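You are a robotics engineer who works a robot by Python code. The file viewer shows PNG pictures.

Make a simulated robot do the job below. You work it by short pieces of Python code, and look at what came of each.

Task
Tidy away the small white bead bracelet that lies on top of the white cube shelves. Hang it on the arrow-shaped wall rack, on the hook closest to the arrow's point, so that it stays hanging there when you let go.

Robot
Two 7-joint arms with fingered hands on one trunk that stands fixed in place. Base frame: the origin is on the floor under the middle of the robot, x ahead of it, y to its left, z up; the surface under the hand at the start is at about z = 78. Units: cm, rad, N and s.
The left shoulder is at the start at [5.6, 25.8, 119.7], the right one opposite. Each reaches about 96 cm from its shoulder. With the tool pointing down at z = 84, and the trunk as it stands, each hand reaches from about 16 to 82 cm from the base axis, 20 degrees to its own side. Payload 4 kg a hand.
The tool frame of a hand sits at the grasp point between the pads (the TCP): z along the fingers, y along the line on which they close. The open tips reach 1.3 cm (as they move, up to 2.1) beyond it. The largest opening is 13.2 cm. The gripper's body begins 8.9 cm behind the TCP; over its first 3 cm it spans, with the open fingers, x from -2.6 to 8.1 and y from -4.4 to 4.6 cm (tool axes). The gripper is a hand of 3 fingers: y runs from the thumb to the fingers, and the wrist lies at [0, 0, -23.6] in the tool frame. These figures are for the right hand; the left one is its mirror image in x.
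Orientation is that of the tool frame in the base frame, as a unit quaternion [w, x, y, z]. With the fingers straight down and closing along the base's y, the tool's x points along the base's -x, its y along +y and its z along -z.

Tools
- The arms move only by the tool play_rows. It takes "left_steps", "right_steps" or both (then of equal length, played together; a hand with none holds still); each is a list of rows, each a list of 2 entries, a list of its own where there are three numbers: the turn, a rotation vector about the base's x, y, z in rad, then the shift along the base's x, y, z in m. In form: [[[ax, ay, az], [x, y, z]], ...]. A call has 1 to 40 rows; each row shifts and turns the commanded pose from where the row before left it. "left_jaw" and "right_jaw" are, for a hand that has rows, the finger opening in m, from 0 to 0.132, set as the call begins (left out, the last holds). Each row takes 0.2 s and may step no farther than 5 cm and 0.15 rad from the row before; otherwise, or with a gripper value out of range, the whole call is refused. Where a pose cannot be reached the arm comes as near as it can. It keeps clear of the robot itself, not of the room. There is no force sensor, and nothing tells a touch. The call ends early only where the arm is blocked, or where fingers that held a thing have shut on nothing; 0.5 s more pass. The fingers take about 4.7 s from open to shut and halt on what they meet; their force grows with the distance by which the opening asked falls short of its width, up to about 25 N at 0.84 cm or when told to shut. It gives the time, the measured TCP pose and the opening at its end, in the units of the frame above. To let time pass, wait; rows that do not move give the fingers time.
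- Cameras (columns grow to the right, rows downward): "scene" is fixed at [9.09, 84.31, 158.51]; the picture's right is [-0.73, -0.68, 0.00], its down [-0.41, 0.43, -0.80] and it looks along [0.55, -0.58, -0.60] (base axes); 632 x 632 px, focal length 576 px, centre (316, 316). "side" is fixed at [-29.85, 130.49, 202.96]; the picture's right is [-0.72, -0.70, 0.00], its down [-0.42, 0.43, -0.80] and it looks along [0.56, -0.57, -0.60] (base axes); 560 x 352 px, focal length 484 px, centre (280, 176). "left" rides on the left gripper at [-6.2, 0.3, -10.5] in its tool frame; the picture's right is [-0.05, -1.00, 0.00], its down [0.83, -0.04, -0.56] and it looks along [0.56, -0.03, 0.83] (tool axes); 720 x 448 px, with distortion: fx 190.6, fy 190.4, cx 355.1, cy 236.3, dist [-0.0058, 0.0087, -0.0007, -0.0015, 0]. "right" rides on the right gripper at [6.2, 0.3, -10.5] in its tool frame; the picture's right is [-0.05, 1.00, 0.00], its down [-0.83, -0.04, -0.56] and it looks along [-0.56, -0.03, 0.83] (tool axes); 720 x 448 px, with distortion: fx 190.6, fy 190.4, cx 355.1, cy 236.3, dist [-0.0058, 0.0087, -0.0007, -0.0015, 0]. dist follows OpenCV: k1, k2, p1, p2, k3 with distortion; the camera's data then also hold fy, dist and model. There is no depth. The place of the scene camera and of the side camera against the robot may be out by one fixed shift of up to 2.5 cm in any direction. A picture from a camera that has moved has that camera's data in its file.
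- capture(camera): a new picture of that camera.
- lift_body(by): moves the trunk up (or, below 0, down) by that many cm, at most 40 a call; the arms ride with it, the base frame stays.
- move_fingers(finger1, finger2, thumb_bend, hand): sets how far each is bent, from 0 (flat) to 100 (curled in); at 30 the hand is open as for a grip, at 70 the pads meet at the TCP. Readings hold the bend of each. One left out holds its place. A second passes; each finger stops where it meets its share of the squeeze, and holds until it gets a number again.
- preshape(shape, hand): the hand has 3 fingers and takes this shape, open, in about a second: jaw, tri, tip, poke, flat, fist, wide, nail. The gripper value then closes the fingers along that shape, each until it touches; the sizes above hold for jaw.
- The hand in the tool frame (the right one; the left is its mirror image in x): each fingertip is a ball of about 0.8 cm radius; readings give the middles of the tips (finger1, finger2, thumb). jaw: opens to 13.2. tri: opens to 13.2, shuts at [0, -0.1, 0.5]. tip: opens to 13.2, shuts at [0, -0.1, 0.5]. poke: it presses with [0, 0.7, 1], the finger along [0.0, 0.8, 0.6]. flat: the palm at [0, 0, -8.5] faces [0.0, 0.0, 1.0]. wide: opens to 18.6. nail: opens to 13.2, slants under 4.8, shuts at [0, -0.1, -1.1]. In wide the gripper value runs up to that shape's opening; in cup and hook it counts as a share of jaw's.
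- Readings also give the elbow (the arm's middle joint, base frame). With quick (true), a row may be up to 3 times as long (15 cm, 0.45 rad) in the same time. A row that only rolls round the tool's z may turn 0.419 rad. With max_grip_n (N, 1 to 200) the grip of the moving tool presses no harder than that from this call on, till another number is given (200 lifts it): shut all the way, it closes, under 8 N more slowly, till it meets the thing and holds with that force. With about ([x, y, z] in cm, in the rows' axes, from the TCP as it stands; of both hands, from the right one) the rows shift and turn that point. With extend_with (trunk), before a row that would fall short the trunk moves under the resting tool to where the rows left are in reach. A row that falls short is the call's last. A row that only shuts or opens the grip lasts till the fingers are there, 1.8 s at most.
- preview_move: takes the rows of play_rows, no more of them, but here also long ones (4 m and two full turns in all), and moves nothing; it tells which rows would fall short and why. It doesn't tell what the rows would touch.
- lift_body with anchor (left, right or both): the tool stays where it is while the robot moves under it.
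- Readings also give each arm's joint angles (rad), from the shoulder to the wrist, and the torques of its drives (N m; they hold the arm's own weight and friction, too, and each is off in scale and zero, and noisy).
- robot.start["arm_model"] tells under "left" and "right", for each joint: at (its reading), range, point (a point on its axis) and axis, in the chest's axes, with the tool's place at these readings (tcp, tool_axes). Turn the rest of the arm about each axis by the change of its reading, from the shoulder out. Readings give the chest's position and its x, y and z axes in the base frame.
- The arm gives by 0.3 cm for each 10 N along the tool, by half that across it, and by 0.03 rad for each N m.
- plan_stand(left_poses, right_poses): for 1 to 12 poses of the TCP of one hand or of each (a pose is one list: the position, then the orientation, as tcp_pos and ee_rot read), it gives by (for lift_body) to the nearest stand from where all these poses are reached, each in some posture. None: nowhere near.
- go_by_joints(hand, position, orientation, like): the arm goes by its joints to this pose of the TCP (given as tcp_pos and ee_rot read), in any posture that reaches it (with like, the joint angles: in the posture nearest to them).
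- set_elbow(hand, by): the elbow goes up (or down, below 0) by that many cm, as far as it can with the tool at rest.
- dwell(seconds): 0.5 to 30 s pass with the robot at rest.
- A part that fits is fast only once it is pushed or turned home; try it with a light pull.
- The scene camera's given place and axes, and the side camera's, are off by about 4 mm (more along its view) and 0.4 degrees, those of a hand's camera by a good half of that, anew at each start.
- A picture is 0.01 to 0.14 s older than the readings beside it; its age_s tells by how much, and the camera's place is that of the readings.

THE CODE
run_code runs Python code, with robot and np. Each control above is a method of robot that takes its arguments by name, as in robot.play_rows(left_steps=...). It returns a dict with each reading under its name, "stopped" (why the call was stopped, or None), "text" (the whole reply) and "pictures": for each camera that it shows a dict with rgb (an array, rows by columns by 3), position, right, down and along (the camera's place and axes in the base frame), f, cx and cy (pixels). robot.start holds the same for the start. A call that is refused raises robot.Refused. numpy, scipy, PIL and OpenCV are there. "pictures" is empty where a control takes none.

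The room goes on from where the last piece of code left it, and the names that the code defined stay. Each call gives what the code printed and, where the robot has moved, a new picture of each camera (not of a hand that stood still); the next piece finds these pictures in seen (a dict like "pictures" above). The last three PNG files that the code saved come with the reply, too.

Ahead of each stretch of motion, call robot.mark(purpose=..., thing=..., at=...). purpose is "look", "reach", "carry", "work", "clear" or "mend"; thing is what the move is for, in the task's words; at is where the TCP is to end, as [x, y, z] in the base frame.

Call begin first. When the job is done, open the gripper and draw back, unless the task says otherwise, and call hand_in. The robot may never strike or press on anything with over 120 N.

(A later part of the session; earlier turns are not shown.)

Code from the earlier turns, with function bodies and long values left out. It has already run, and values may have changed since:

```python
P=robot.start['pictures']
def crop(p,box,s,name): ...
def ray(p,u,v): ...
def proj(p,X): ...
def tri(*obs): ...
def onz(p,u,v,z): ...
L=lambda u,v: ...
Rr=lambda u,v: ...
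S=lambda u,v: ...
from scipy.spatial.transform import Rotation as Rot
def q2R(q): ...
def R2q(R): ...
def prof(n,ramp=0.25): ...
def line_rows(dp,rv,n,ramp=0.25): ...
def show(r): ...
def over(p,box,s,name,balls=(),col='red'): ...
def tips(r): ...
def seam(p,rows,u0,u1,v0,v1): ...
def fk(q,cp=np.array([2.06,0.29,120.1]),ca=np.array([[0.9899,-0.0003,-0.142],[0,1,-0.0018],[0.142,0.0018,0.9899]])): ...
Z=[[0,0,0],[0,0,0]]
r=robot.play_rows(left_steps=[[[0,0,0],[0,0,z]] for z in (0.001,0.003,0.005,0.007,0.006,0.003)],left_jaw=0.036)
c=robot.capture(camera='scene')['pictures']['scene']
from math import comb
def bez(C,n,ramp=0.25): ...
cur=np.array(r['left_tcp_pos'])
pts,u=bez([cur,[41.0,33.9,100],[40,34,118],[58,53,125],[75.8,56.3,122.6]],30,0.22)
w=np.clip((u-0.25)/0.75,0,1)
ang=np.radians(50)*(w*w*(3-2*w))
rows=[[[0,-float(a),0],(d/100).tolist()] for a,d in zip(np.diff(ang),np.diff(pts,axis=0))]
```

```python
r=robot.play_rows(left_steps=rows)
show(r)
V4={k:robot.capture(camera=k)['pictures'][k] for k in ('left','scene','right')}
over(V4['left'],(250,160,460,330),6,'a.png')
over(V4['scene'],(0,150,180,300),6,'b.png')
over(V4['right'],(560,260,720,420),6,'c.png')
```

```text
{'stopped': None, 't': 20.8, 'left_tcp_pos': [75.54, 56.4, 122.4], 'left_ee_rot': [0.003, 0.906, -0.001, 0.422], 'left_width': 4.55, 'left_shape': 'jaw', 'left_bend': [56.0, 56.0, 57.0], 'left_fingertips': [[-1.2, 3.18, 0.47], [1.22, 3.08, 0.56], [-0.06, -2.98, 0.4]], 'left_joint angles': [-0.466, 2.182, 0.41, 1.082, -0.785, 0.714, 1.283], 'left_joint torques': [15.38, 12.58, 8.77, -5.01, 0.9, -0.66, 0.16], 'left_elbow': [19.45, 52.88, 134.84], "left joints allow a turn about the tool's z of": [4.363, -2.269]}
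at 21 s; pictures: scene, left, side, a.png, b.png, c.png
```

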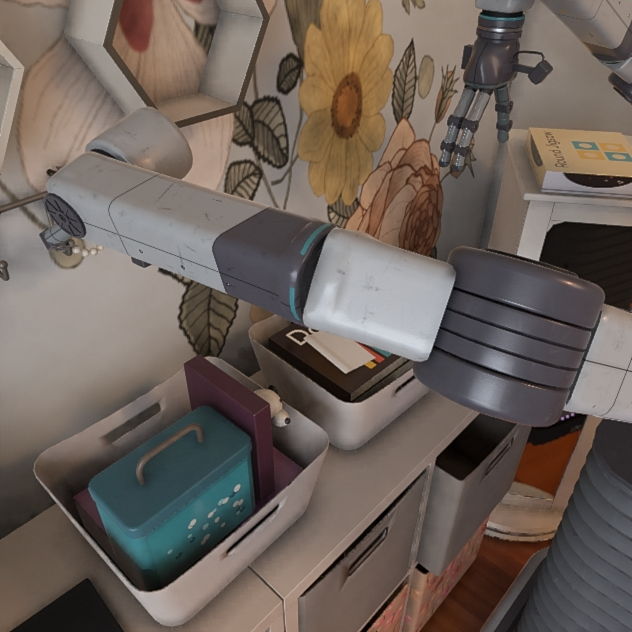

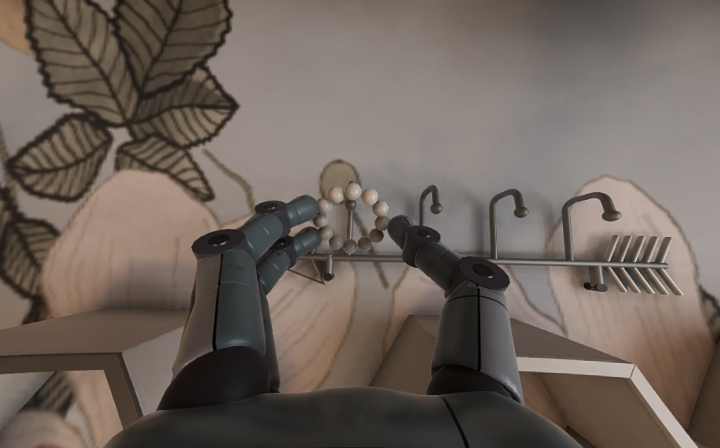

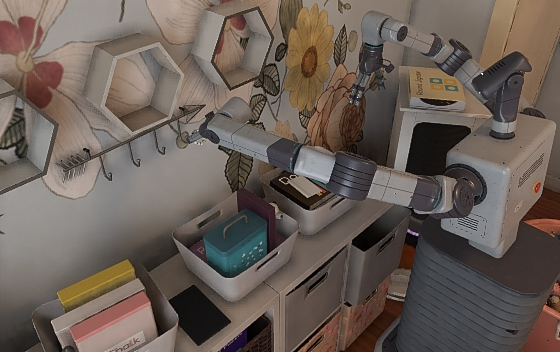

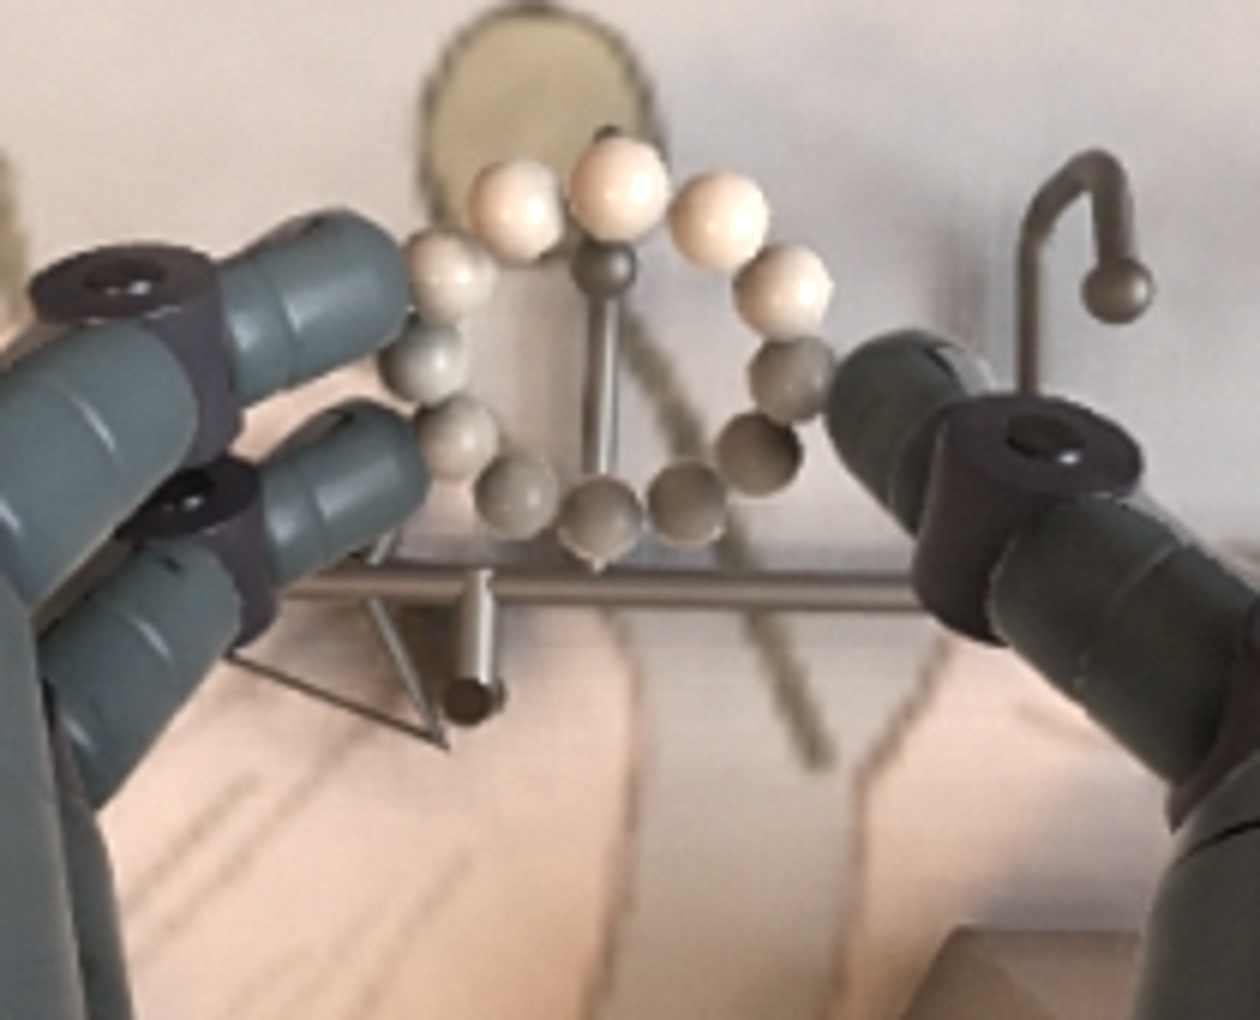

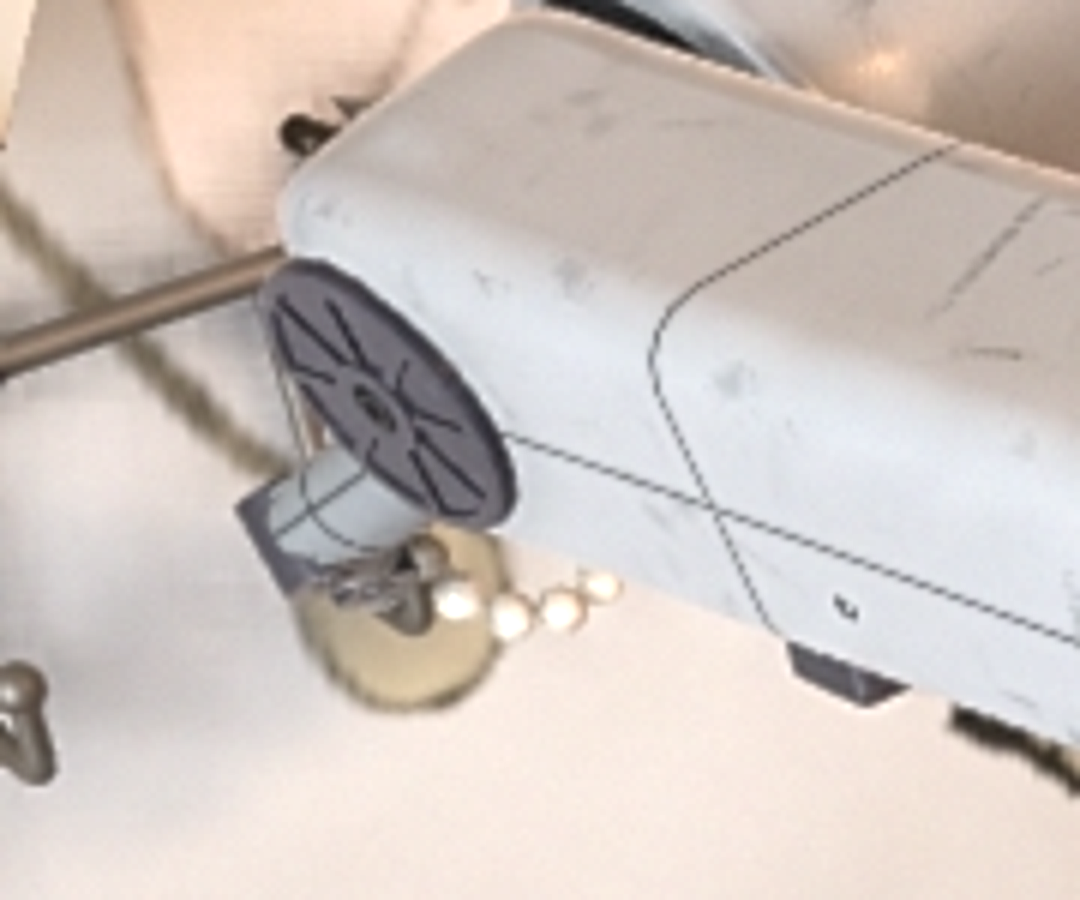

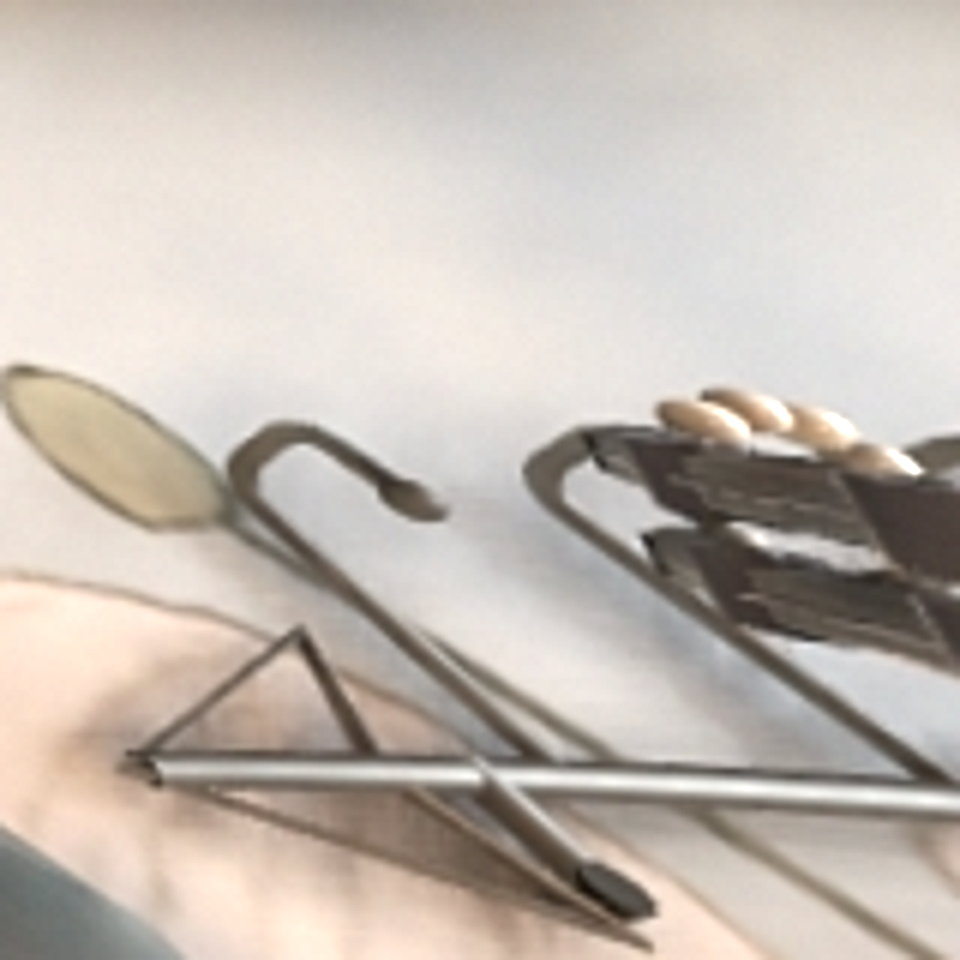

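```python
from scipy.optimize import least_squares
def ringpts(x,R=2.12):
    a=np.radians(np.arange(12)*30.);return x[:3]+Rot.from_rotvec(x[3:6]).apply(np.c_[-R*np.cos(a),R*np.sin(a),0*a])
b4=np.array([(619,187),(720,218),(782,290),(793,378),(759,452),(687,503),(600,518),(516,495),(456,438),(423,362),(449,274),(519,208)])/6+[250-.5,160-.5]
def fit(p,b,x0,idx=slice(None)):
    s=least_squares(lambda x:(proj(p,ringpts(x))[idx]-b).ravel(),x0);return s.x,np.abs(s.fun).max()
x4,e=fit(V4['left'],b4,np.r_[76,56,122,0,-.87,0]);print(x4.round(3),e)
print('ring in tool',q2R(r['left_ee_rot']).inv().apply(x4[:3]-r['left_tcp_pos']),V4['left']['position'])
LB=(V4['left'],250+604/6-.5,160+266/6-.5);RB=(V4['right'],560+412/6-.5,260+499/6-.5);SB=(P['scene'],405/6-.5,140+600/6-.5)
print('ball LR',tri(LB,RB),'LS',tri(LB,SB))
lb=(V4['left'],*b4[0])
print('bead0',ringpts(x4)[0],'LR',tri(lb,(V4['right'],560+746/6-.5,260+409/6-.5)))
for k in (11,0,1,2,3): print(k,ringpts(x4)[k].round(2),((proj(V4['scene'],ringpts(x4)[k])[0]+.5-[0,150])*6).round(),((proj(V4['right'],ringpts(x4)[k])[0]+.5-[560,260])*6).round())
print('bead0 LS',tri(lb,(V4['scene'],561/6-.5,150+610/6-.5)))
print('ball2',tri((V4['left'],250+1118/6-.5,160+289/6-.5),(P['right'],560+762/6-.5,300+266/6-.5)))
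ball=tri(LB,RB)[0]
for u_,v_ in [(1028,390),(1028,260),(1040,205),(1070,172),(1095,160),(1112,195),(1116,250),(1118,289)]:
    o,d=ray(V4['left'],250+u_/6-.5,160+v_/6-.5);print((o+d*(64.8-o[1])/d[1]).round(2))
```

```text
[ 7.6515e+01  5.5921e+01  1.2179e+02 -1.8000e-02 -8.9700e-01 -1.9000e-02] 0.6894286685092652
ring in tool [0.15989249 0.47162177 1.14145279] [ 63.58  55.92 124.31]
ball LR (array([ 82.55,  55.67, 118.51]), [0.35, 0.35]) LS (array([ 84.74,  55.73, 118.21]), [0.04, 0.04])
bead0 [ 75.19138079  55.94039345 120.13386732] LR (array([ 74.61,  55.88, 119.97]), [0.34, 0.34])
11 [ 75.34  54.88 120.36] [625. 581.] [713. 453.]
0 [ 75.19  55.94 120.13] [588. 610.] [756. 442.]
1 [ 75.39  57.   120.35] [536. 616.] [815. 457.]
2 [ 75.9   57.77 120.95] [485. 597.] [878. 494.]
3 [ 76.56  58.04 121.77] [449. 558.] [927. 546.]
bead0 LS (array([ 76.58,  55.93, 119.6 ]), [0.02, 0.02])
ball2 (array([ 82.34,  64.47, 118.55]), [0.31, 0.31])
[ 87.25  64.8  119.74]
[ 87.3   64.8  116.89]
[ 86.63  64.8  115.89]
[ 85.08  64.8  115.75]
[ 83.93  64.8  115.95]
[ 83.22  64.8  116.88]
[ 83.07  64.8  117.94]
[ 83.    64.8  118.67]
at 21 s; pictures: none, as the robot has not moved
```

```python
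r=robot.play_rows(left_steps=line_rows(np.array([81.55,55.69,119.7])-x4[:3],[0,0,0],7,0.4))
show(r)
V5={k:robot.capture(camera=k)['pictures'][k] for k in ('left','scene','right')}
over(V5['left'],(250,160,460,330),6,'a.png')
over(V5['scene'],(0,150,180,300),6,'b.png')
over(V5['right'],(560,260,720,420),6,'c.png')
```

```text
{'stopped': None, 't': 22.6, 'left_tcp_pos': [80.63, 56.07, 120.27], 'left_ee_rot': [0.003, 0.907, -0.001, 0.422], 'left_width': 4.55, 'left_shape': 'jaw', 'left_bend': [56.0, 56.0, 57.0], 'left_fingertips': [[-1.2, 3.18, 0.47], [1.22, 3.08, 0.56], [-0.06, -2.98, 0.4]], 'left_joint angles': [-0.7, 2.288, 0.501, 0.873, -0.627, 0.702, 1.178], 'left_joint torques': [17.91, 10.39, 7.76, -5.95, 0.98, -0.61, 0.1], 'left_elbow': [24.82, 50.4, 133.21], "left joints allow a turn about the tool's z of": [4.189, -2.269]}
at 23 s; pictures: scene, left, side, a.png, b.png, c.png
```

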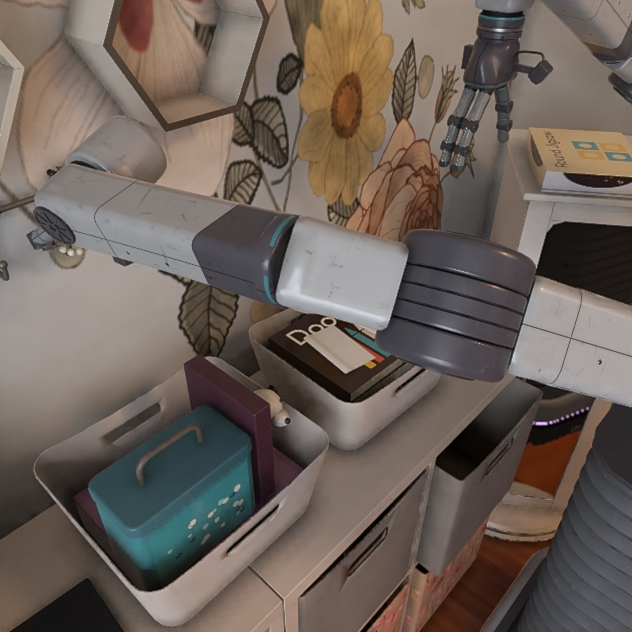

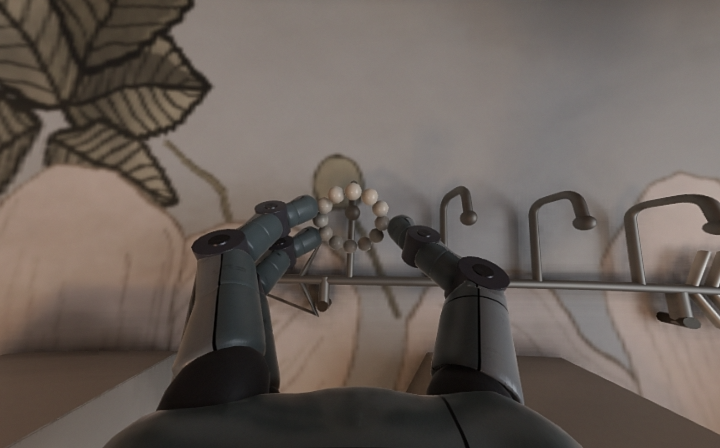

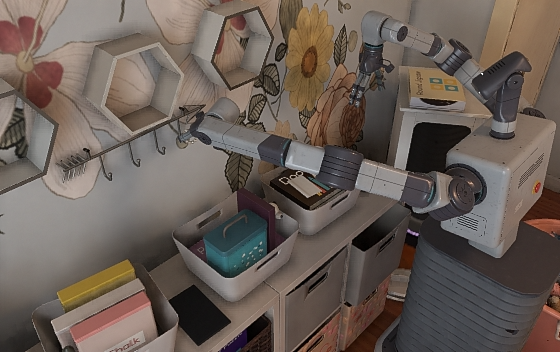

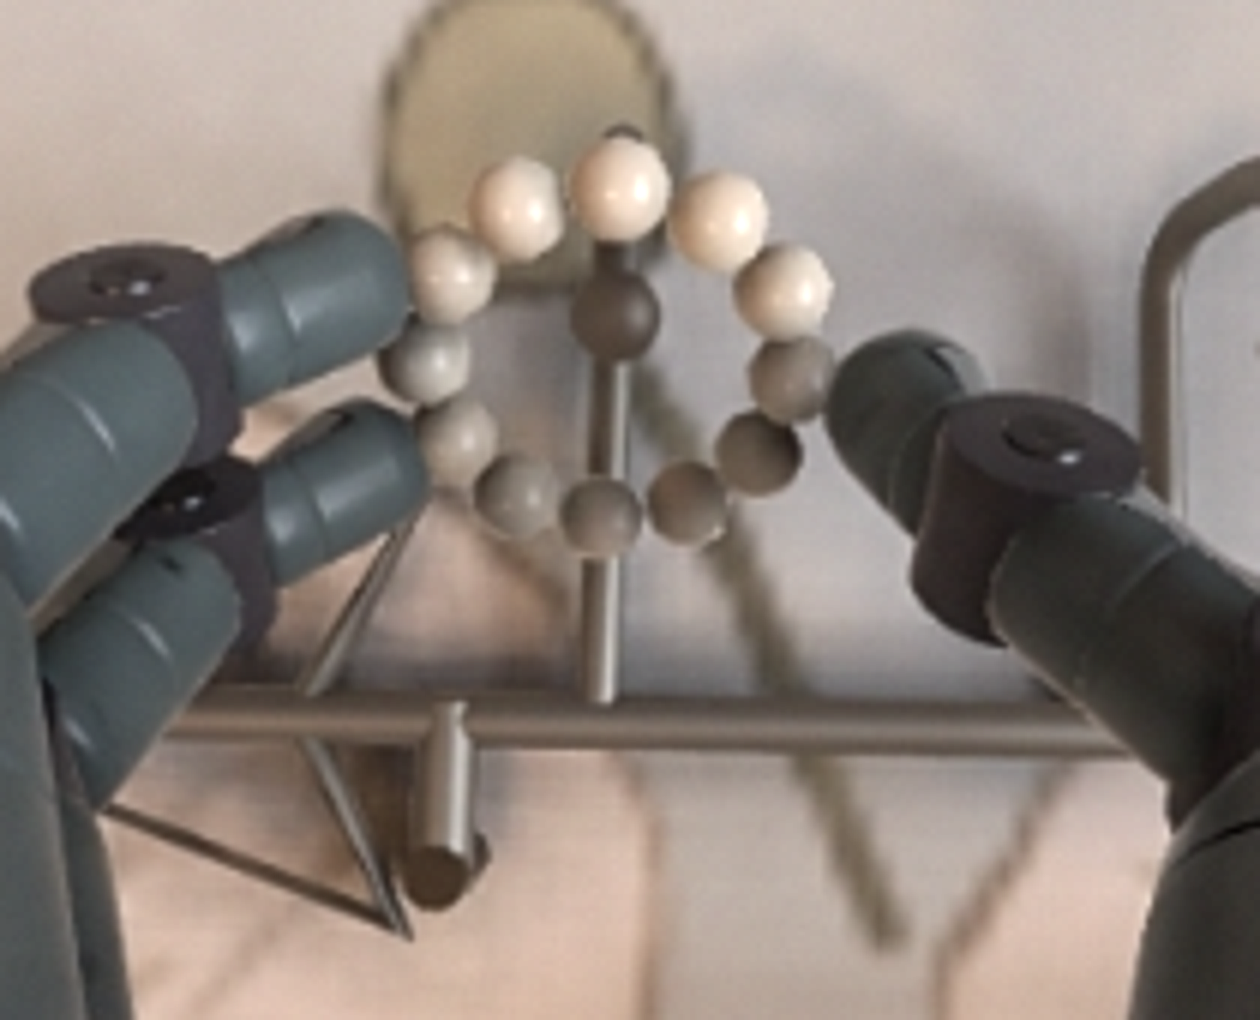

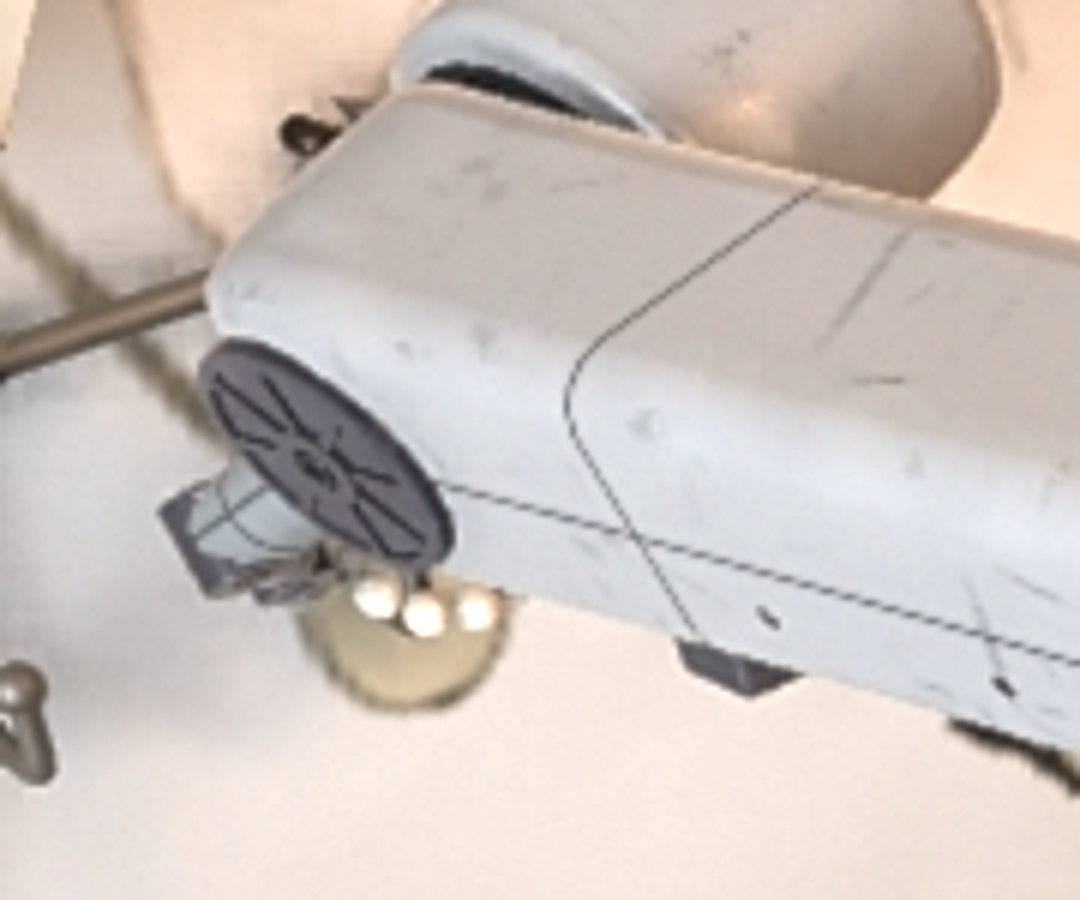

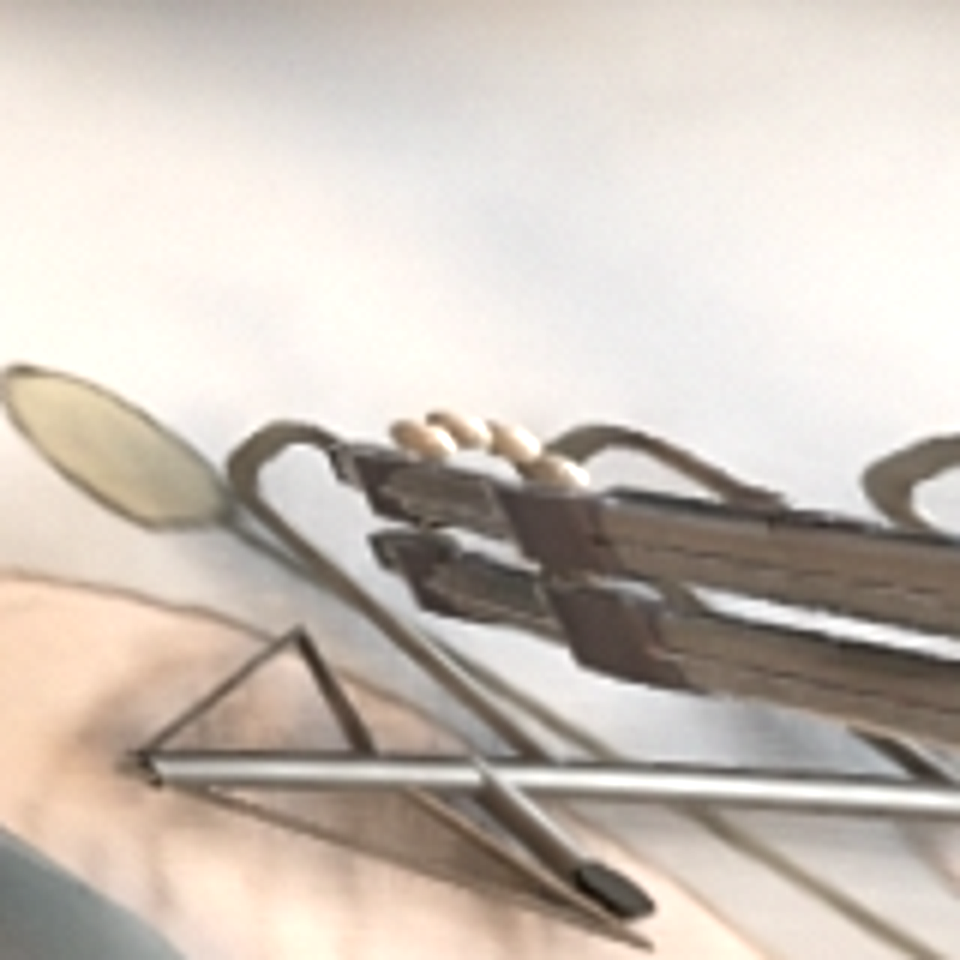

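```python
x5,e=fit(V5['left'],b4,x4+np.r_[5,0,-2,0,0,0]);print(x5.round(3),e)
LB5=(V5['left'],250+615/6-.5,160+317/6-.5)
bR=tri(LB5,RB)[0];b0R=tri((V5['left'],*b4[0]),(V5['right'],560+459/6-.5,260+429/6-.5))[0]
bS=tri(LB5,SB)[0];b0S=tri((V5['left'],*b4[0]),(V5['scene'],477/6-.5,150+609/6-.5))[0]
print(bR-b0R,bS-b0S,'bead0',ringpts(x5)[0])
print('ball LL',tri(LB,LB5))
print('ball2 LL',tri((V4['left'],250+1118/6-.5,160+289/6-.5),(V5['left'],468.7,217.3)))
print('ball3 LL',tri((V4['left'],520.7,211.3),(V5['left'],584.7,222.5)))
o,d=ray(*LB5);ball=o+d*(83.15-o[0])/d[0];print('ball',ball)
hook=np.array([(0,0),(0.2,-1.65),(0.9,-2.65),(2.1,-2.95),(3.6,-2.65),(4.25,-1.55),(4.25,6)])
hk=np.concatenate([np.linspace(hook[i],hook[i+1],20) for i in range(len(hook)-1)]);hk=ball+np.c_[hk[:,0],0*hk[:,0],hk[:,1]]
pts,u=bez([x5[:3],ball+[0.4,0,0.3],ball+[0.6,0,-1.2],ball+[0.8,0,-3.25]],12,0.25)
for c_ in pts:
    B=ringpts(np.r_[c_,x5[3:]])
    print((c_-ball).round(2),'ball clr %.2f wire clr %.2f'%(np.linalg.norm(B-ball,axis=1).min()-1.18,np.linalg.norm(B[:,None]-hk,axis=2).min()-0.9))
rows=[[[0,0,0],(d/100).tolist()] for d in np.diff(pts,axis=0)]
```

```text
[ 8.16480e+01  5.58500e+01  1.19769e+02 -1.70000e-02 -8.98000e-01
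 -1.70000e-02] 0.6899810272273044
[2.85 0.   0.64] [2.84 0.06 0.81] bead0 [ 80.32713784  55.86613243 118.11093406]
ball LL (array([ 79.93,  55.81, 119.6 ]), [0.06, 0.06])
ball2 LL (array([ 81.86,  64.27, 119.03]), [0.02, 0.02])
ball3 LL (array([ 82.27,  73.3 , 118.87]), [0.05, 0.05])
ball [ 83.15        55.87772777 118.81714139]
[-1.5  -0.03  0.95] ball clr 1.43 wire clr 1.71
[-1.41 -0.03  0.92] ball clr 1.39 wire clr 1.67
[-1.15 -0.02  0.81] ball clr 1.28 wire clr 1.56
[-0.73 -0.02  0.59] ball clr 1.10 wire clr 1.26
[-0.28 -0.01  0.23] ball clr 0.95 wire clr 0.86
[ 0.07 -0.01 -0.22] ball clr 0.82 wire clr 0.57
[ 0.33 -0.   -0.73] ball clr 0.72 wire clr 0.50
[ 0.51 -0.   -1.27] ball clr 0.69 wire clr 0.66
[ 0.63 -0.   -1.83] ball clr 0.77 wire clr 0.89
[ 0.71 -0.   -2.4 ] ball clr 0.98 wire clr 1.03
[ 0.76 -0.   -2.87] ball clr 1.23 wire clr 0.78
[ 0.79 -0.   -3.16] ball clr 1.41 wire clr 0.51
[ 0.8   0.   -3.25] ball clr 1.47 wire clr 0.42
at 23 s; pictures: none, as the robot has not moved
```

```python
r=robot.play_rows(left_steps=rows)
show(r)
V6={k:robot.capture(camera=k)['pictures'][k] for k in ('left','scene','right')}
over(V6['left'],(250,160,460,330),6,'a.png')
over(V6['scene'],(0,150,180,300),6,'b.png')
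over(V6['right'],(560,260,720,420),6,'c.png')
```

```text
{'stopped': None, 't': 25.2, 'left_tcp_pos': [83.01, 56.21, 116.11], 'left_ee_rot': [0.003, 0.906, 0.0, 0.423], 'left_width': 4.55, 'left_shape': 'jaw', 'left_bend': [56.0, 56.0, 57.0], 'left_fingertips': [[-1.2, 3.18, 0.47], [1.22, 3.08, 0.56], [-0.06, -2.98, 0.4]], 'left_joint angles': [-0.838, 2.318, 0.539, 0.798, -0.548, 0.649, 1.117], 'left_joint torques': [18.59, 8.07, 6.57, -5.62, 0.91, -0.35, 0.16], 'left_elbow': [27.23, 49.49, 131.28], "left joints allow a turn about the tool's z of": [4.189, -2.269]}
at 25 s; pictures: scene, left, side, a.png, b.png, c.png
```

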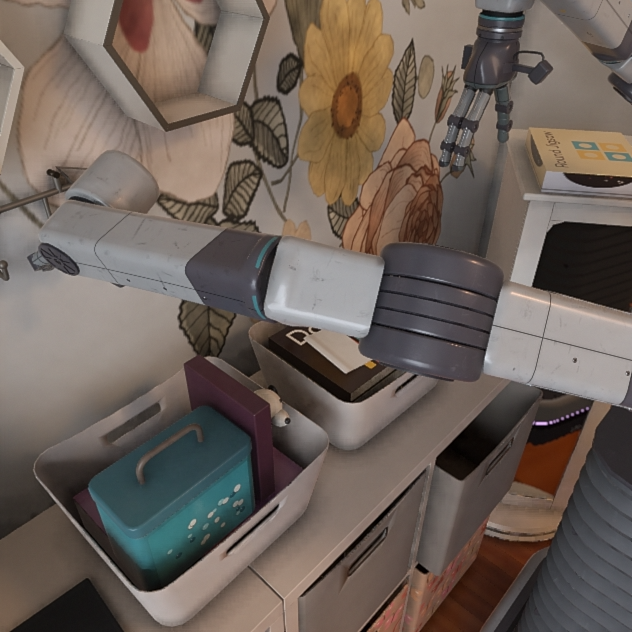

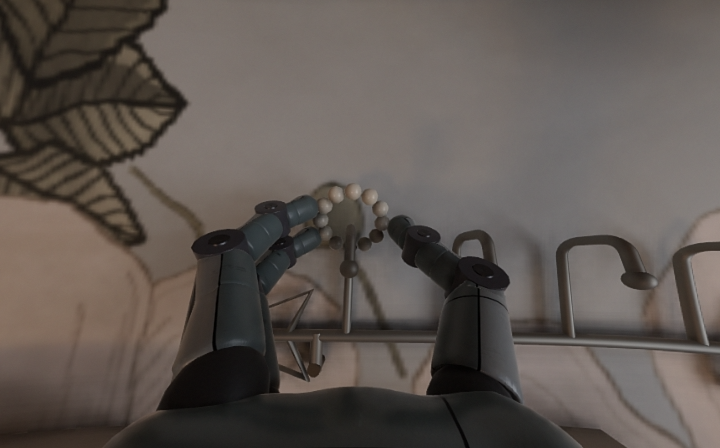

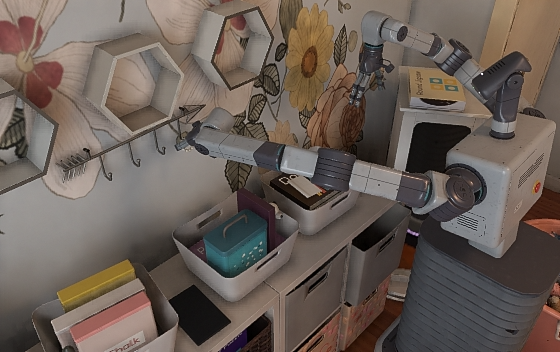

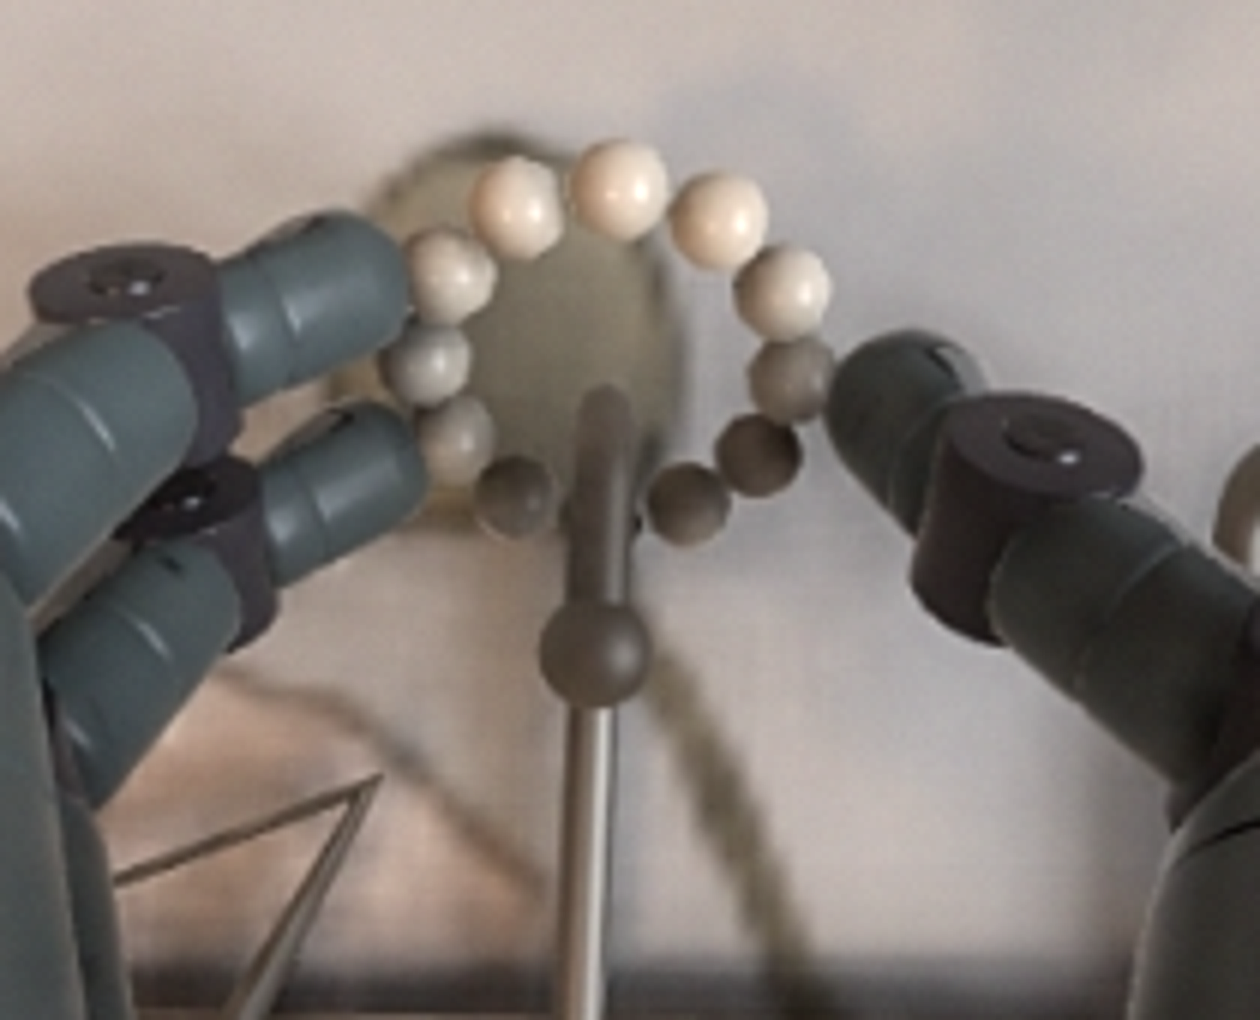

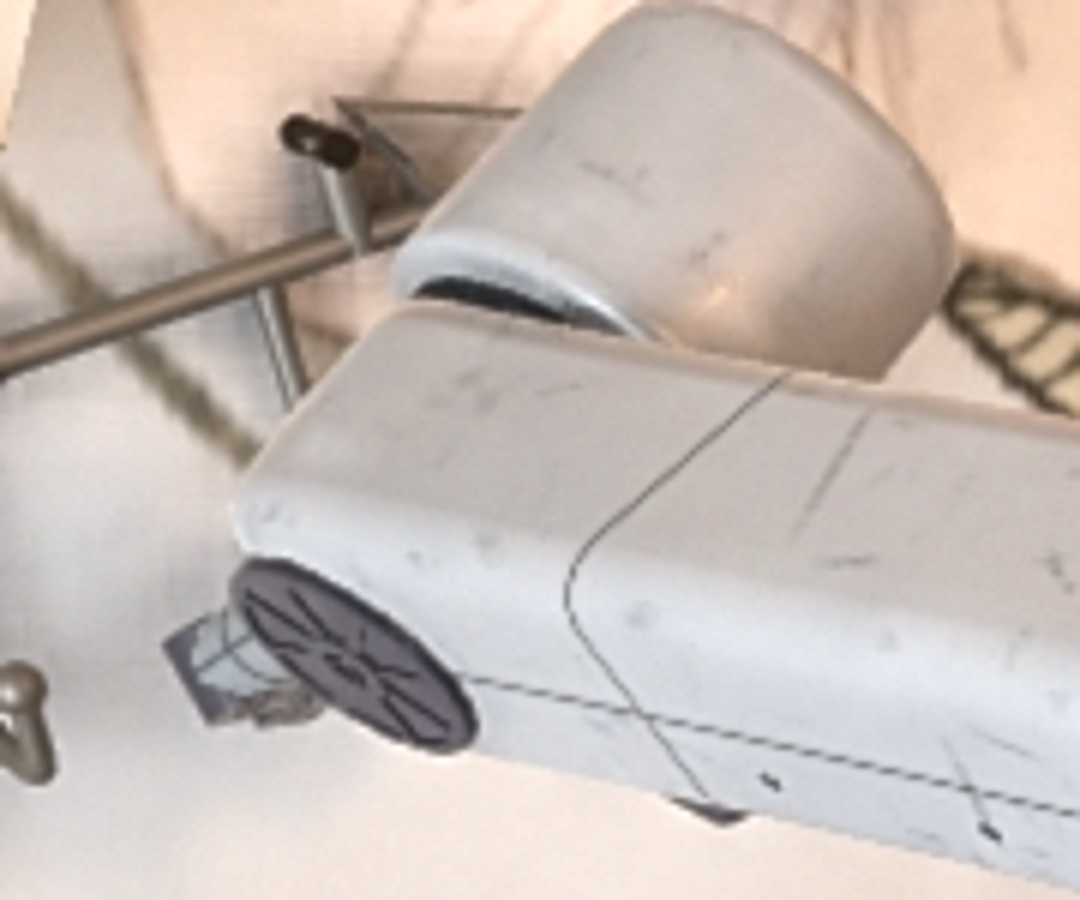

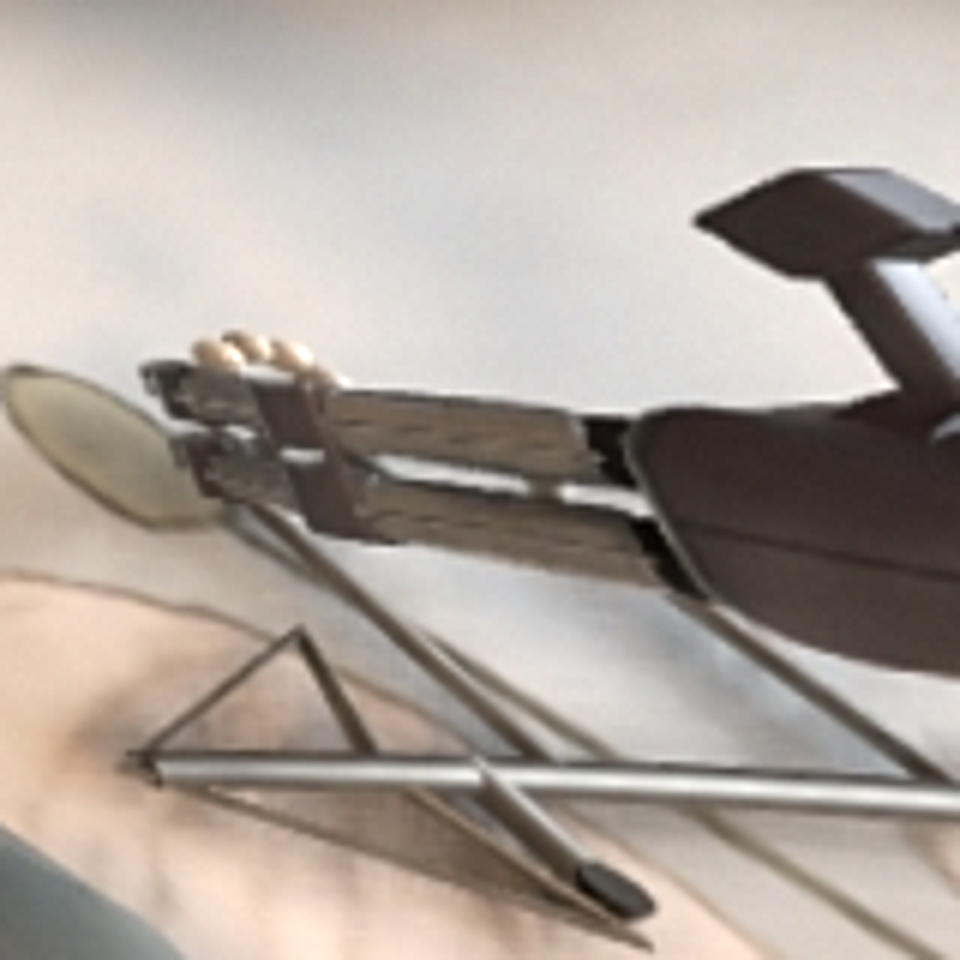

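```python
robot.mark(purpose="clear",thing="small white bead bracelet",at=[68,55.5,122])
r=robot.play_rows(left_steps=[Z]*2,left_jaw=0.068)
show(r)
c=robot.capture(camera='left')['pictures']['left']
over(c,(250,140,500,330),5,'a.png')
```

```text
{'stopped': None, 't': 26.8, 'left_tcp_pos': [83.05, 56.1, 116.09], 'left_ee_rot': [0.003, 0.906, -0.001, 0.423], 'left_width': 6.7, 'left_shape': 'jaw', 'left_bend': [50.0, 50.0, 50.0], 'left_fingertips': [[-1.25, 4.06, 0.51], [1.21, 4.11, 0.51], [0.0, -4.29, 0.43]], 'left_joint angles': [-0.84, 2.32, 0.539, 0.796, -0.546, 0.649, 1.115], 'left_joint torques': [18.5, 8.09, 6.97, -6.37, 0.94, -0.51, 0.1], 'left_elbow': [27.35, 49.36, 131.39], "left joints allow a turn about the tool's z of": [4.189, -2.269]}
at 27 s; pictures: scene, left, side, a.png
```

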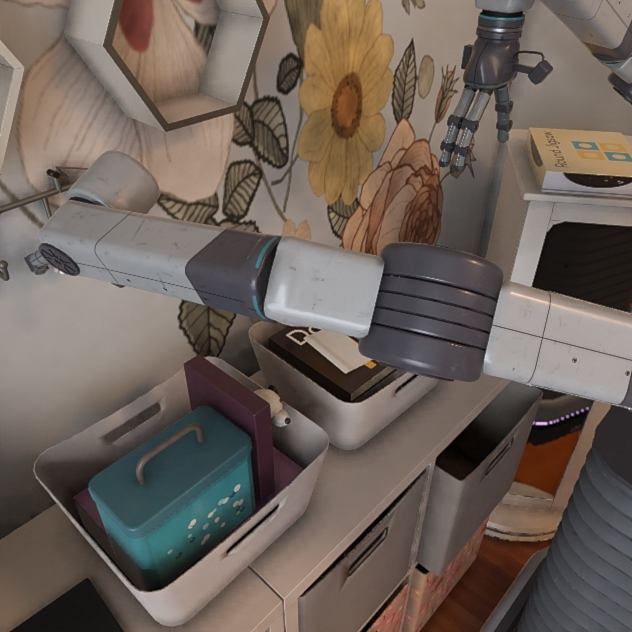

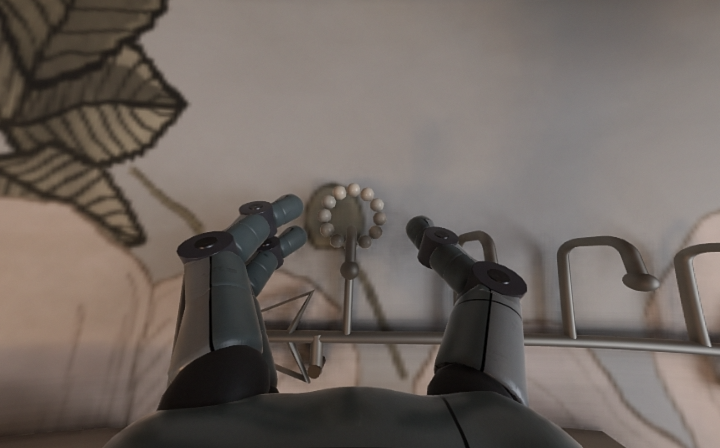

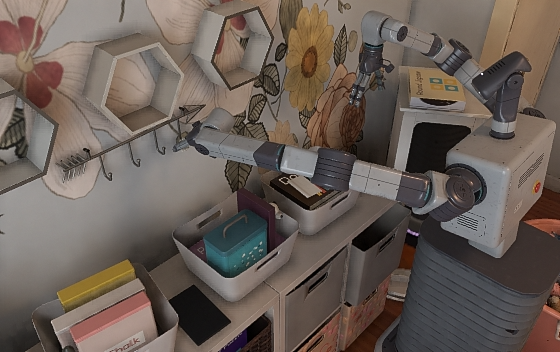

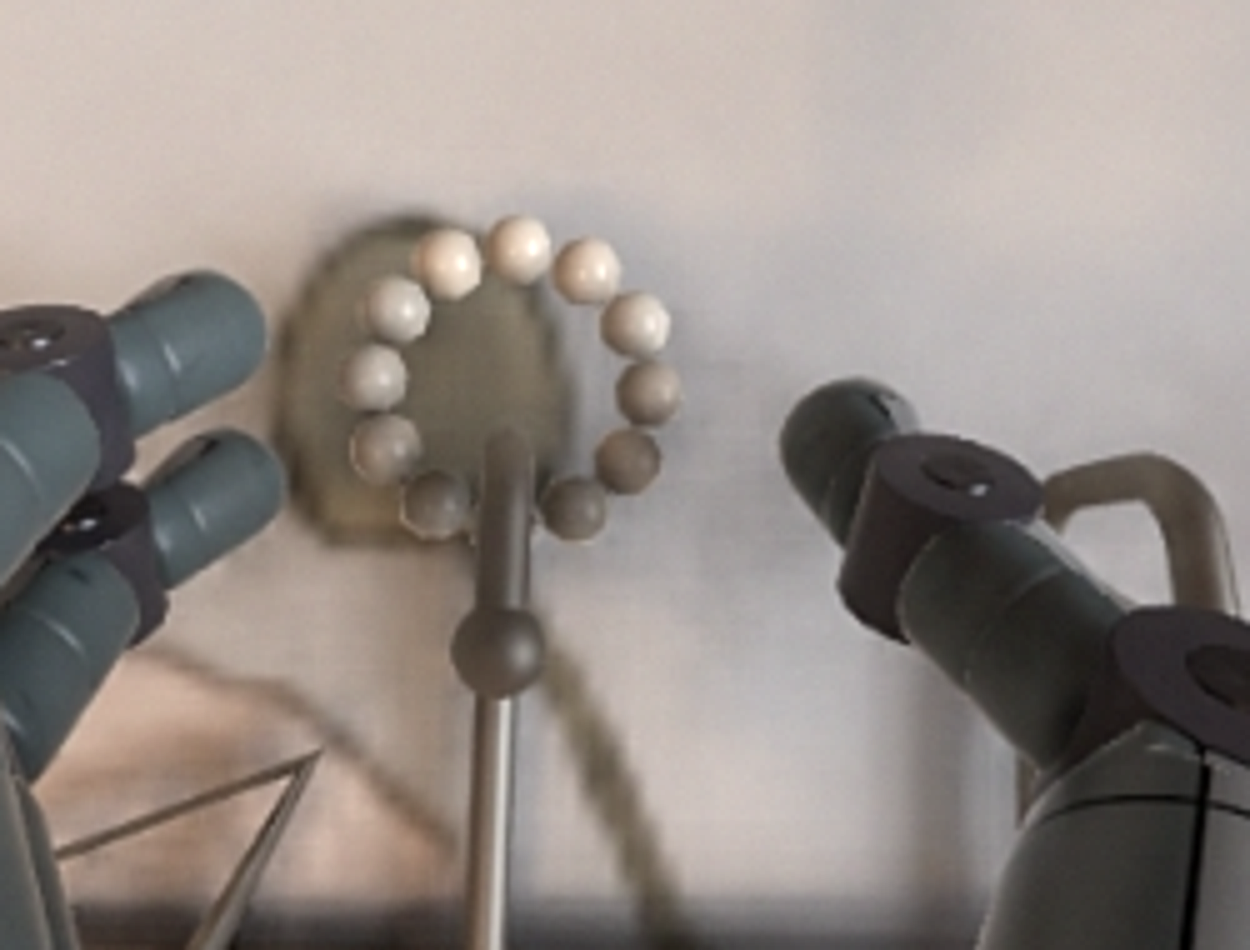

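```python
tgt=np.array([66.0,54.0,123.5])
robot.mark(purpose="clear",thing="small white bead bracelet",at=tgt.tolist())
r=robot.play_rows(left_steps=line_rows(tgt-np.array(r['left_tcp_pos']),[0,0,0],11,0.35),left_jaw=0.09)
show(r)
V7={k:robot.capture(camera=k)['pictures'][k] for k in ('left','scene','right')}
over(V7['left'],(280,140,520,280),5,'a.png')
over(V7['scene'],(0,150,180,300),6,'b.png')
over(V7['right'],(560,260,720,420),6,'c.png')
```

```text
{'stopped': None, 't': 29.4, 'left_tcp_pos': [65.88, 54.09, 123.53], 'left_ee_rot': [0.003, 0.906, -0.001, 0.423], 'left_width': 8.74, 'left_shape': 'jaw', 'left_bend': [43.0, 43.0, 44.0], 'left_fingertips': [[-1.16, 5.25, 0.49], [1.18, 5.3, 0.5], [-0.01, -5.45, 0.41]], 'left_joint angles': [0.028, 2.011, 0.171, 1.457, -1.103, 0.787, 1.524], 'left_joint torques': [10.05, 16.68, 10.47, -4.7, 0.96, -0.46, 0.1], 'left_elbow': [10.3, 56.31, 134.17], "left joints allow a turn about the tool's z of": [4.538, -2.269]}
at 29 s; pictures: scene, left, side, a.png, b.png, c.png
```

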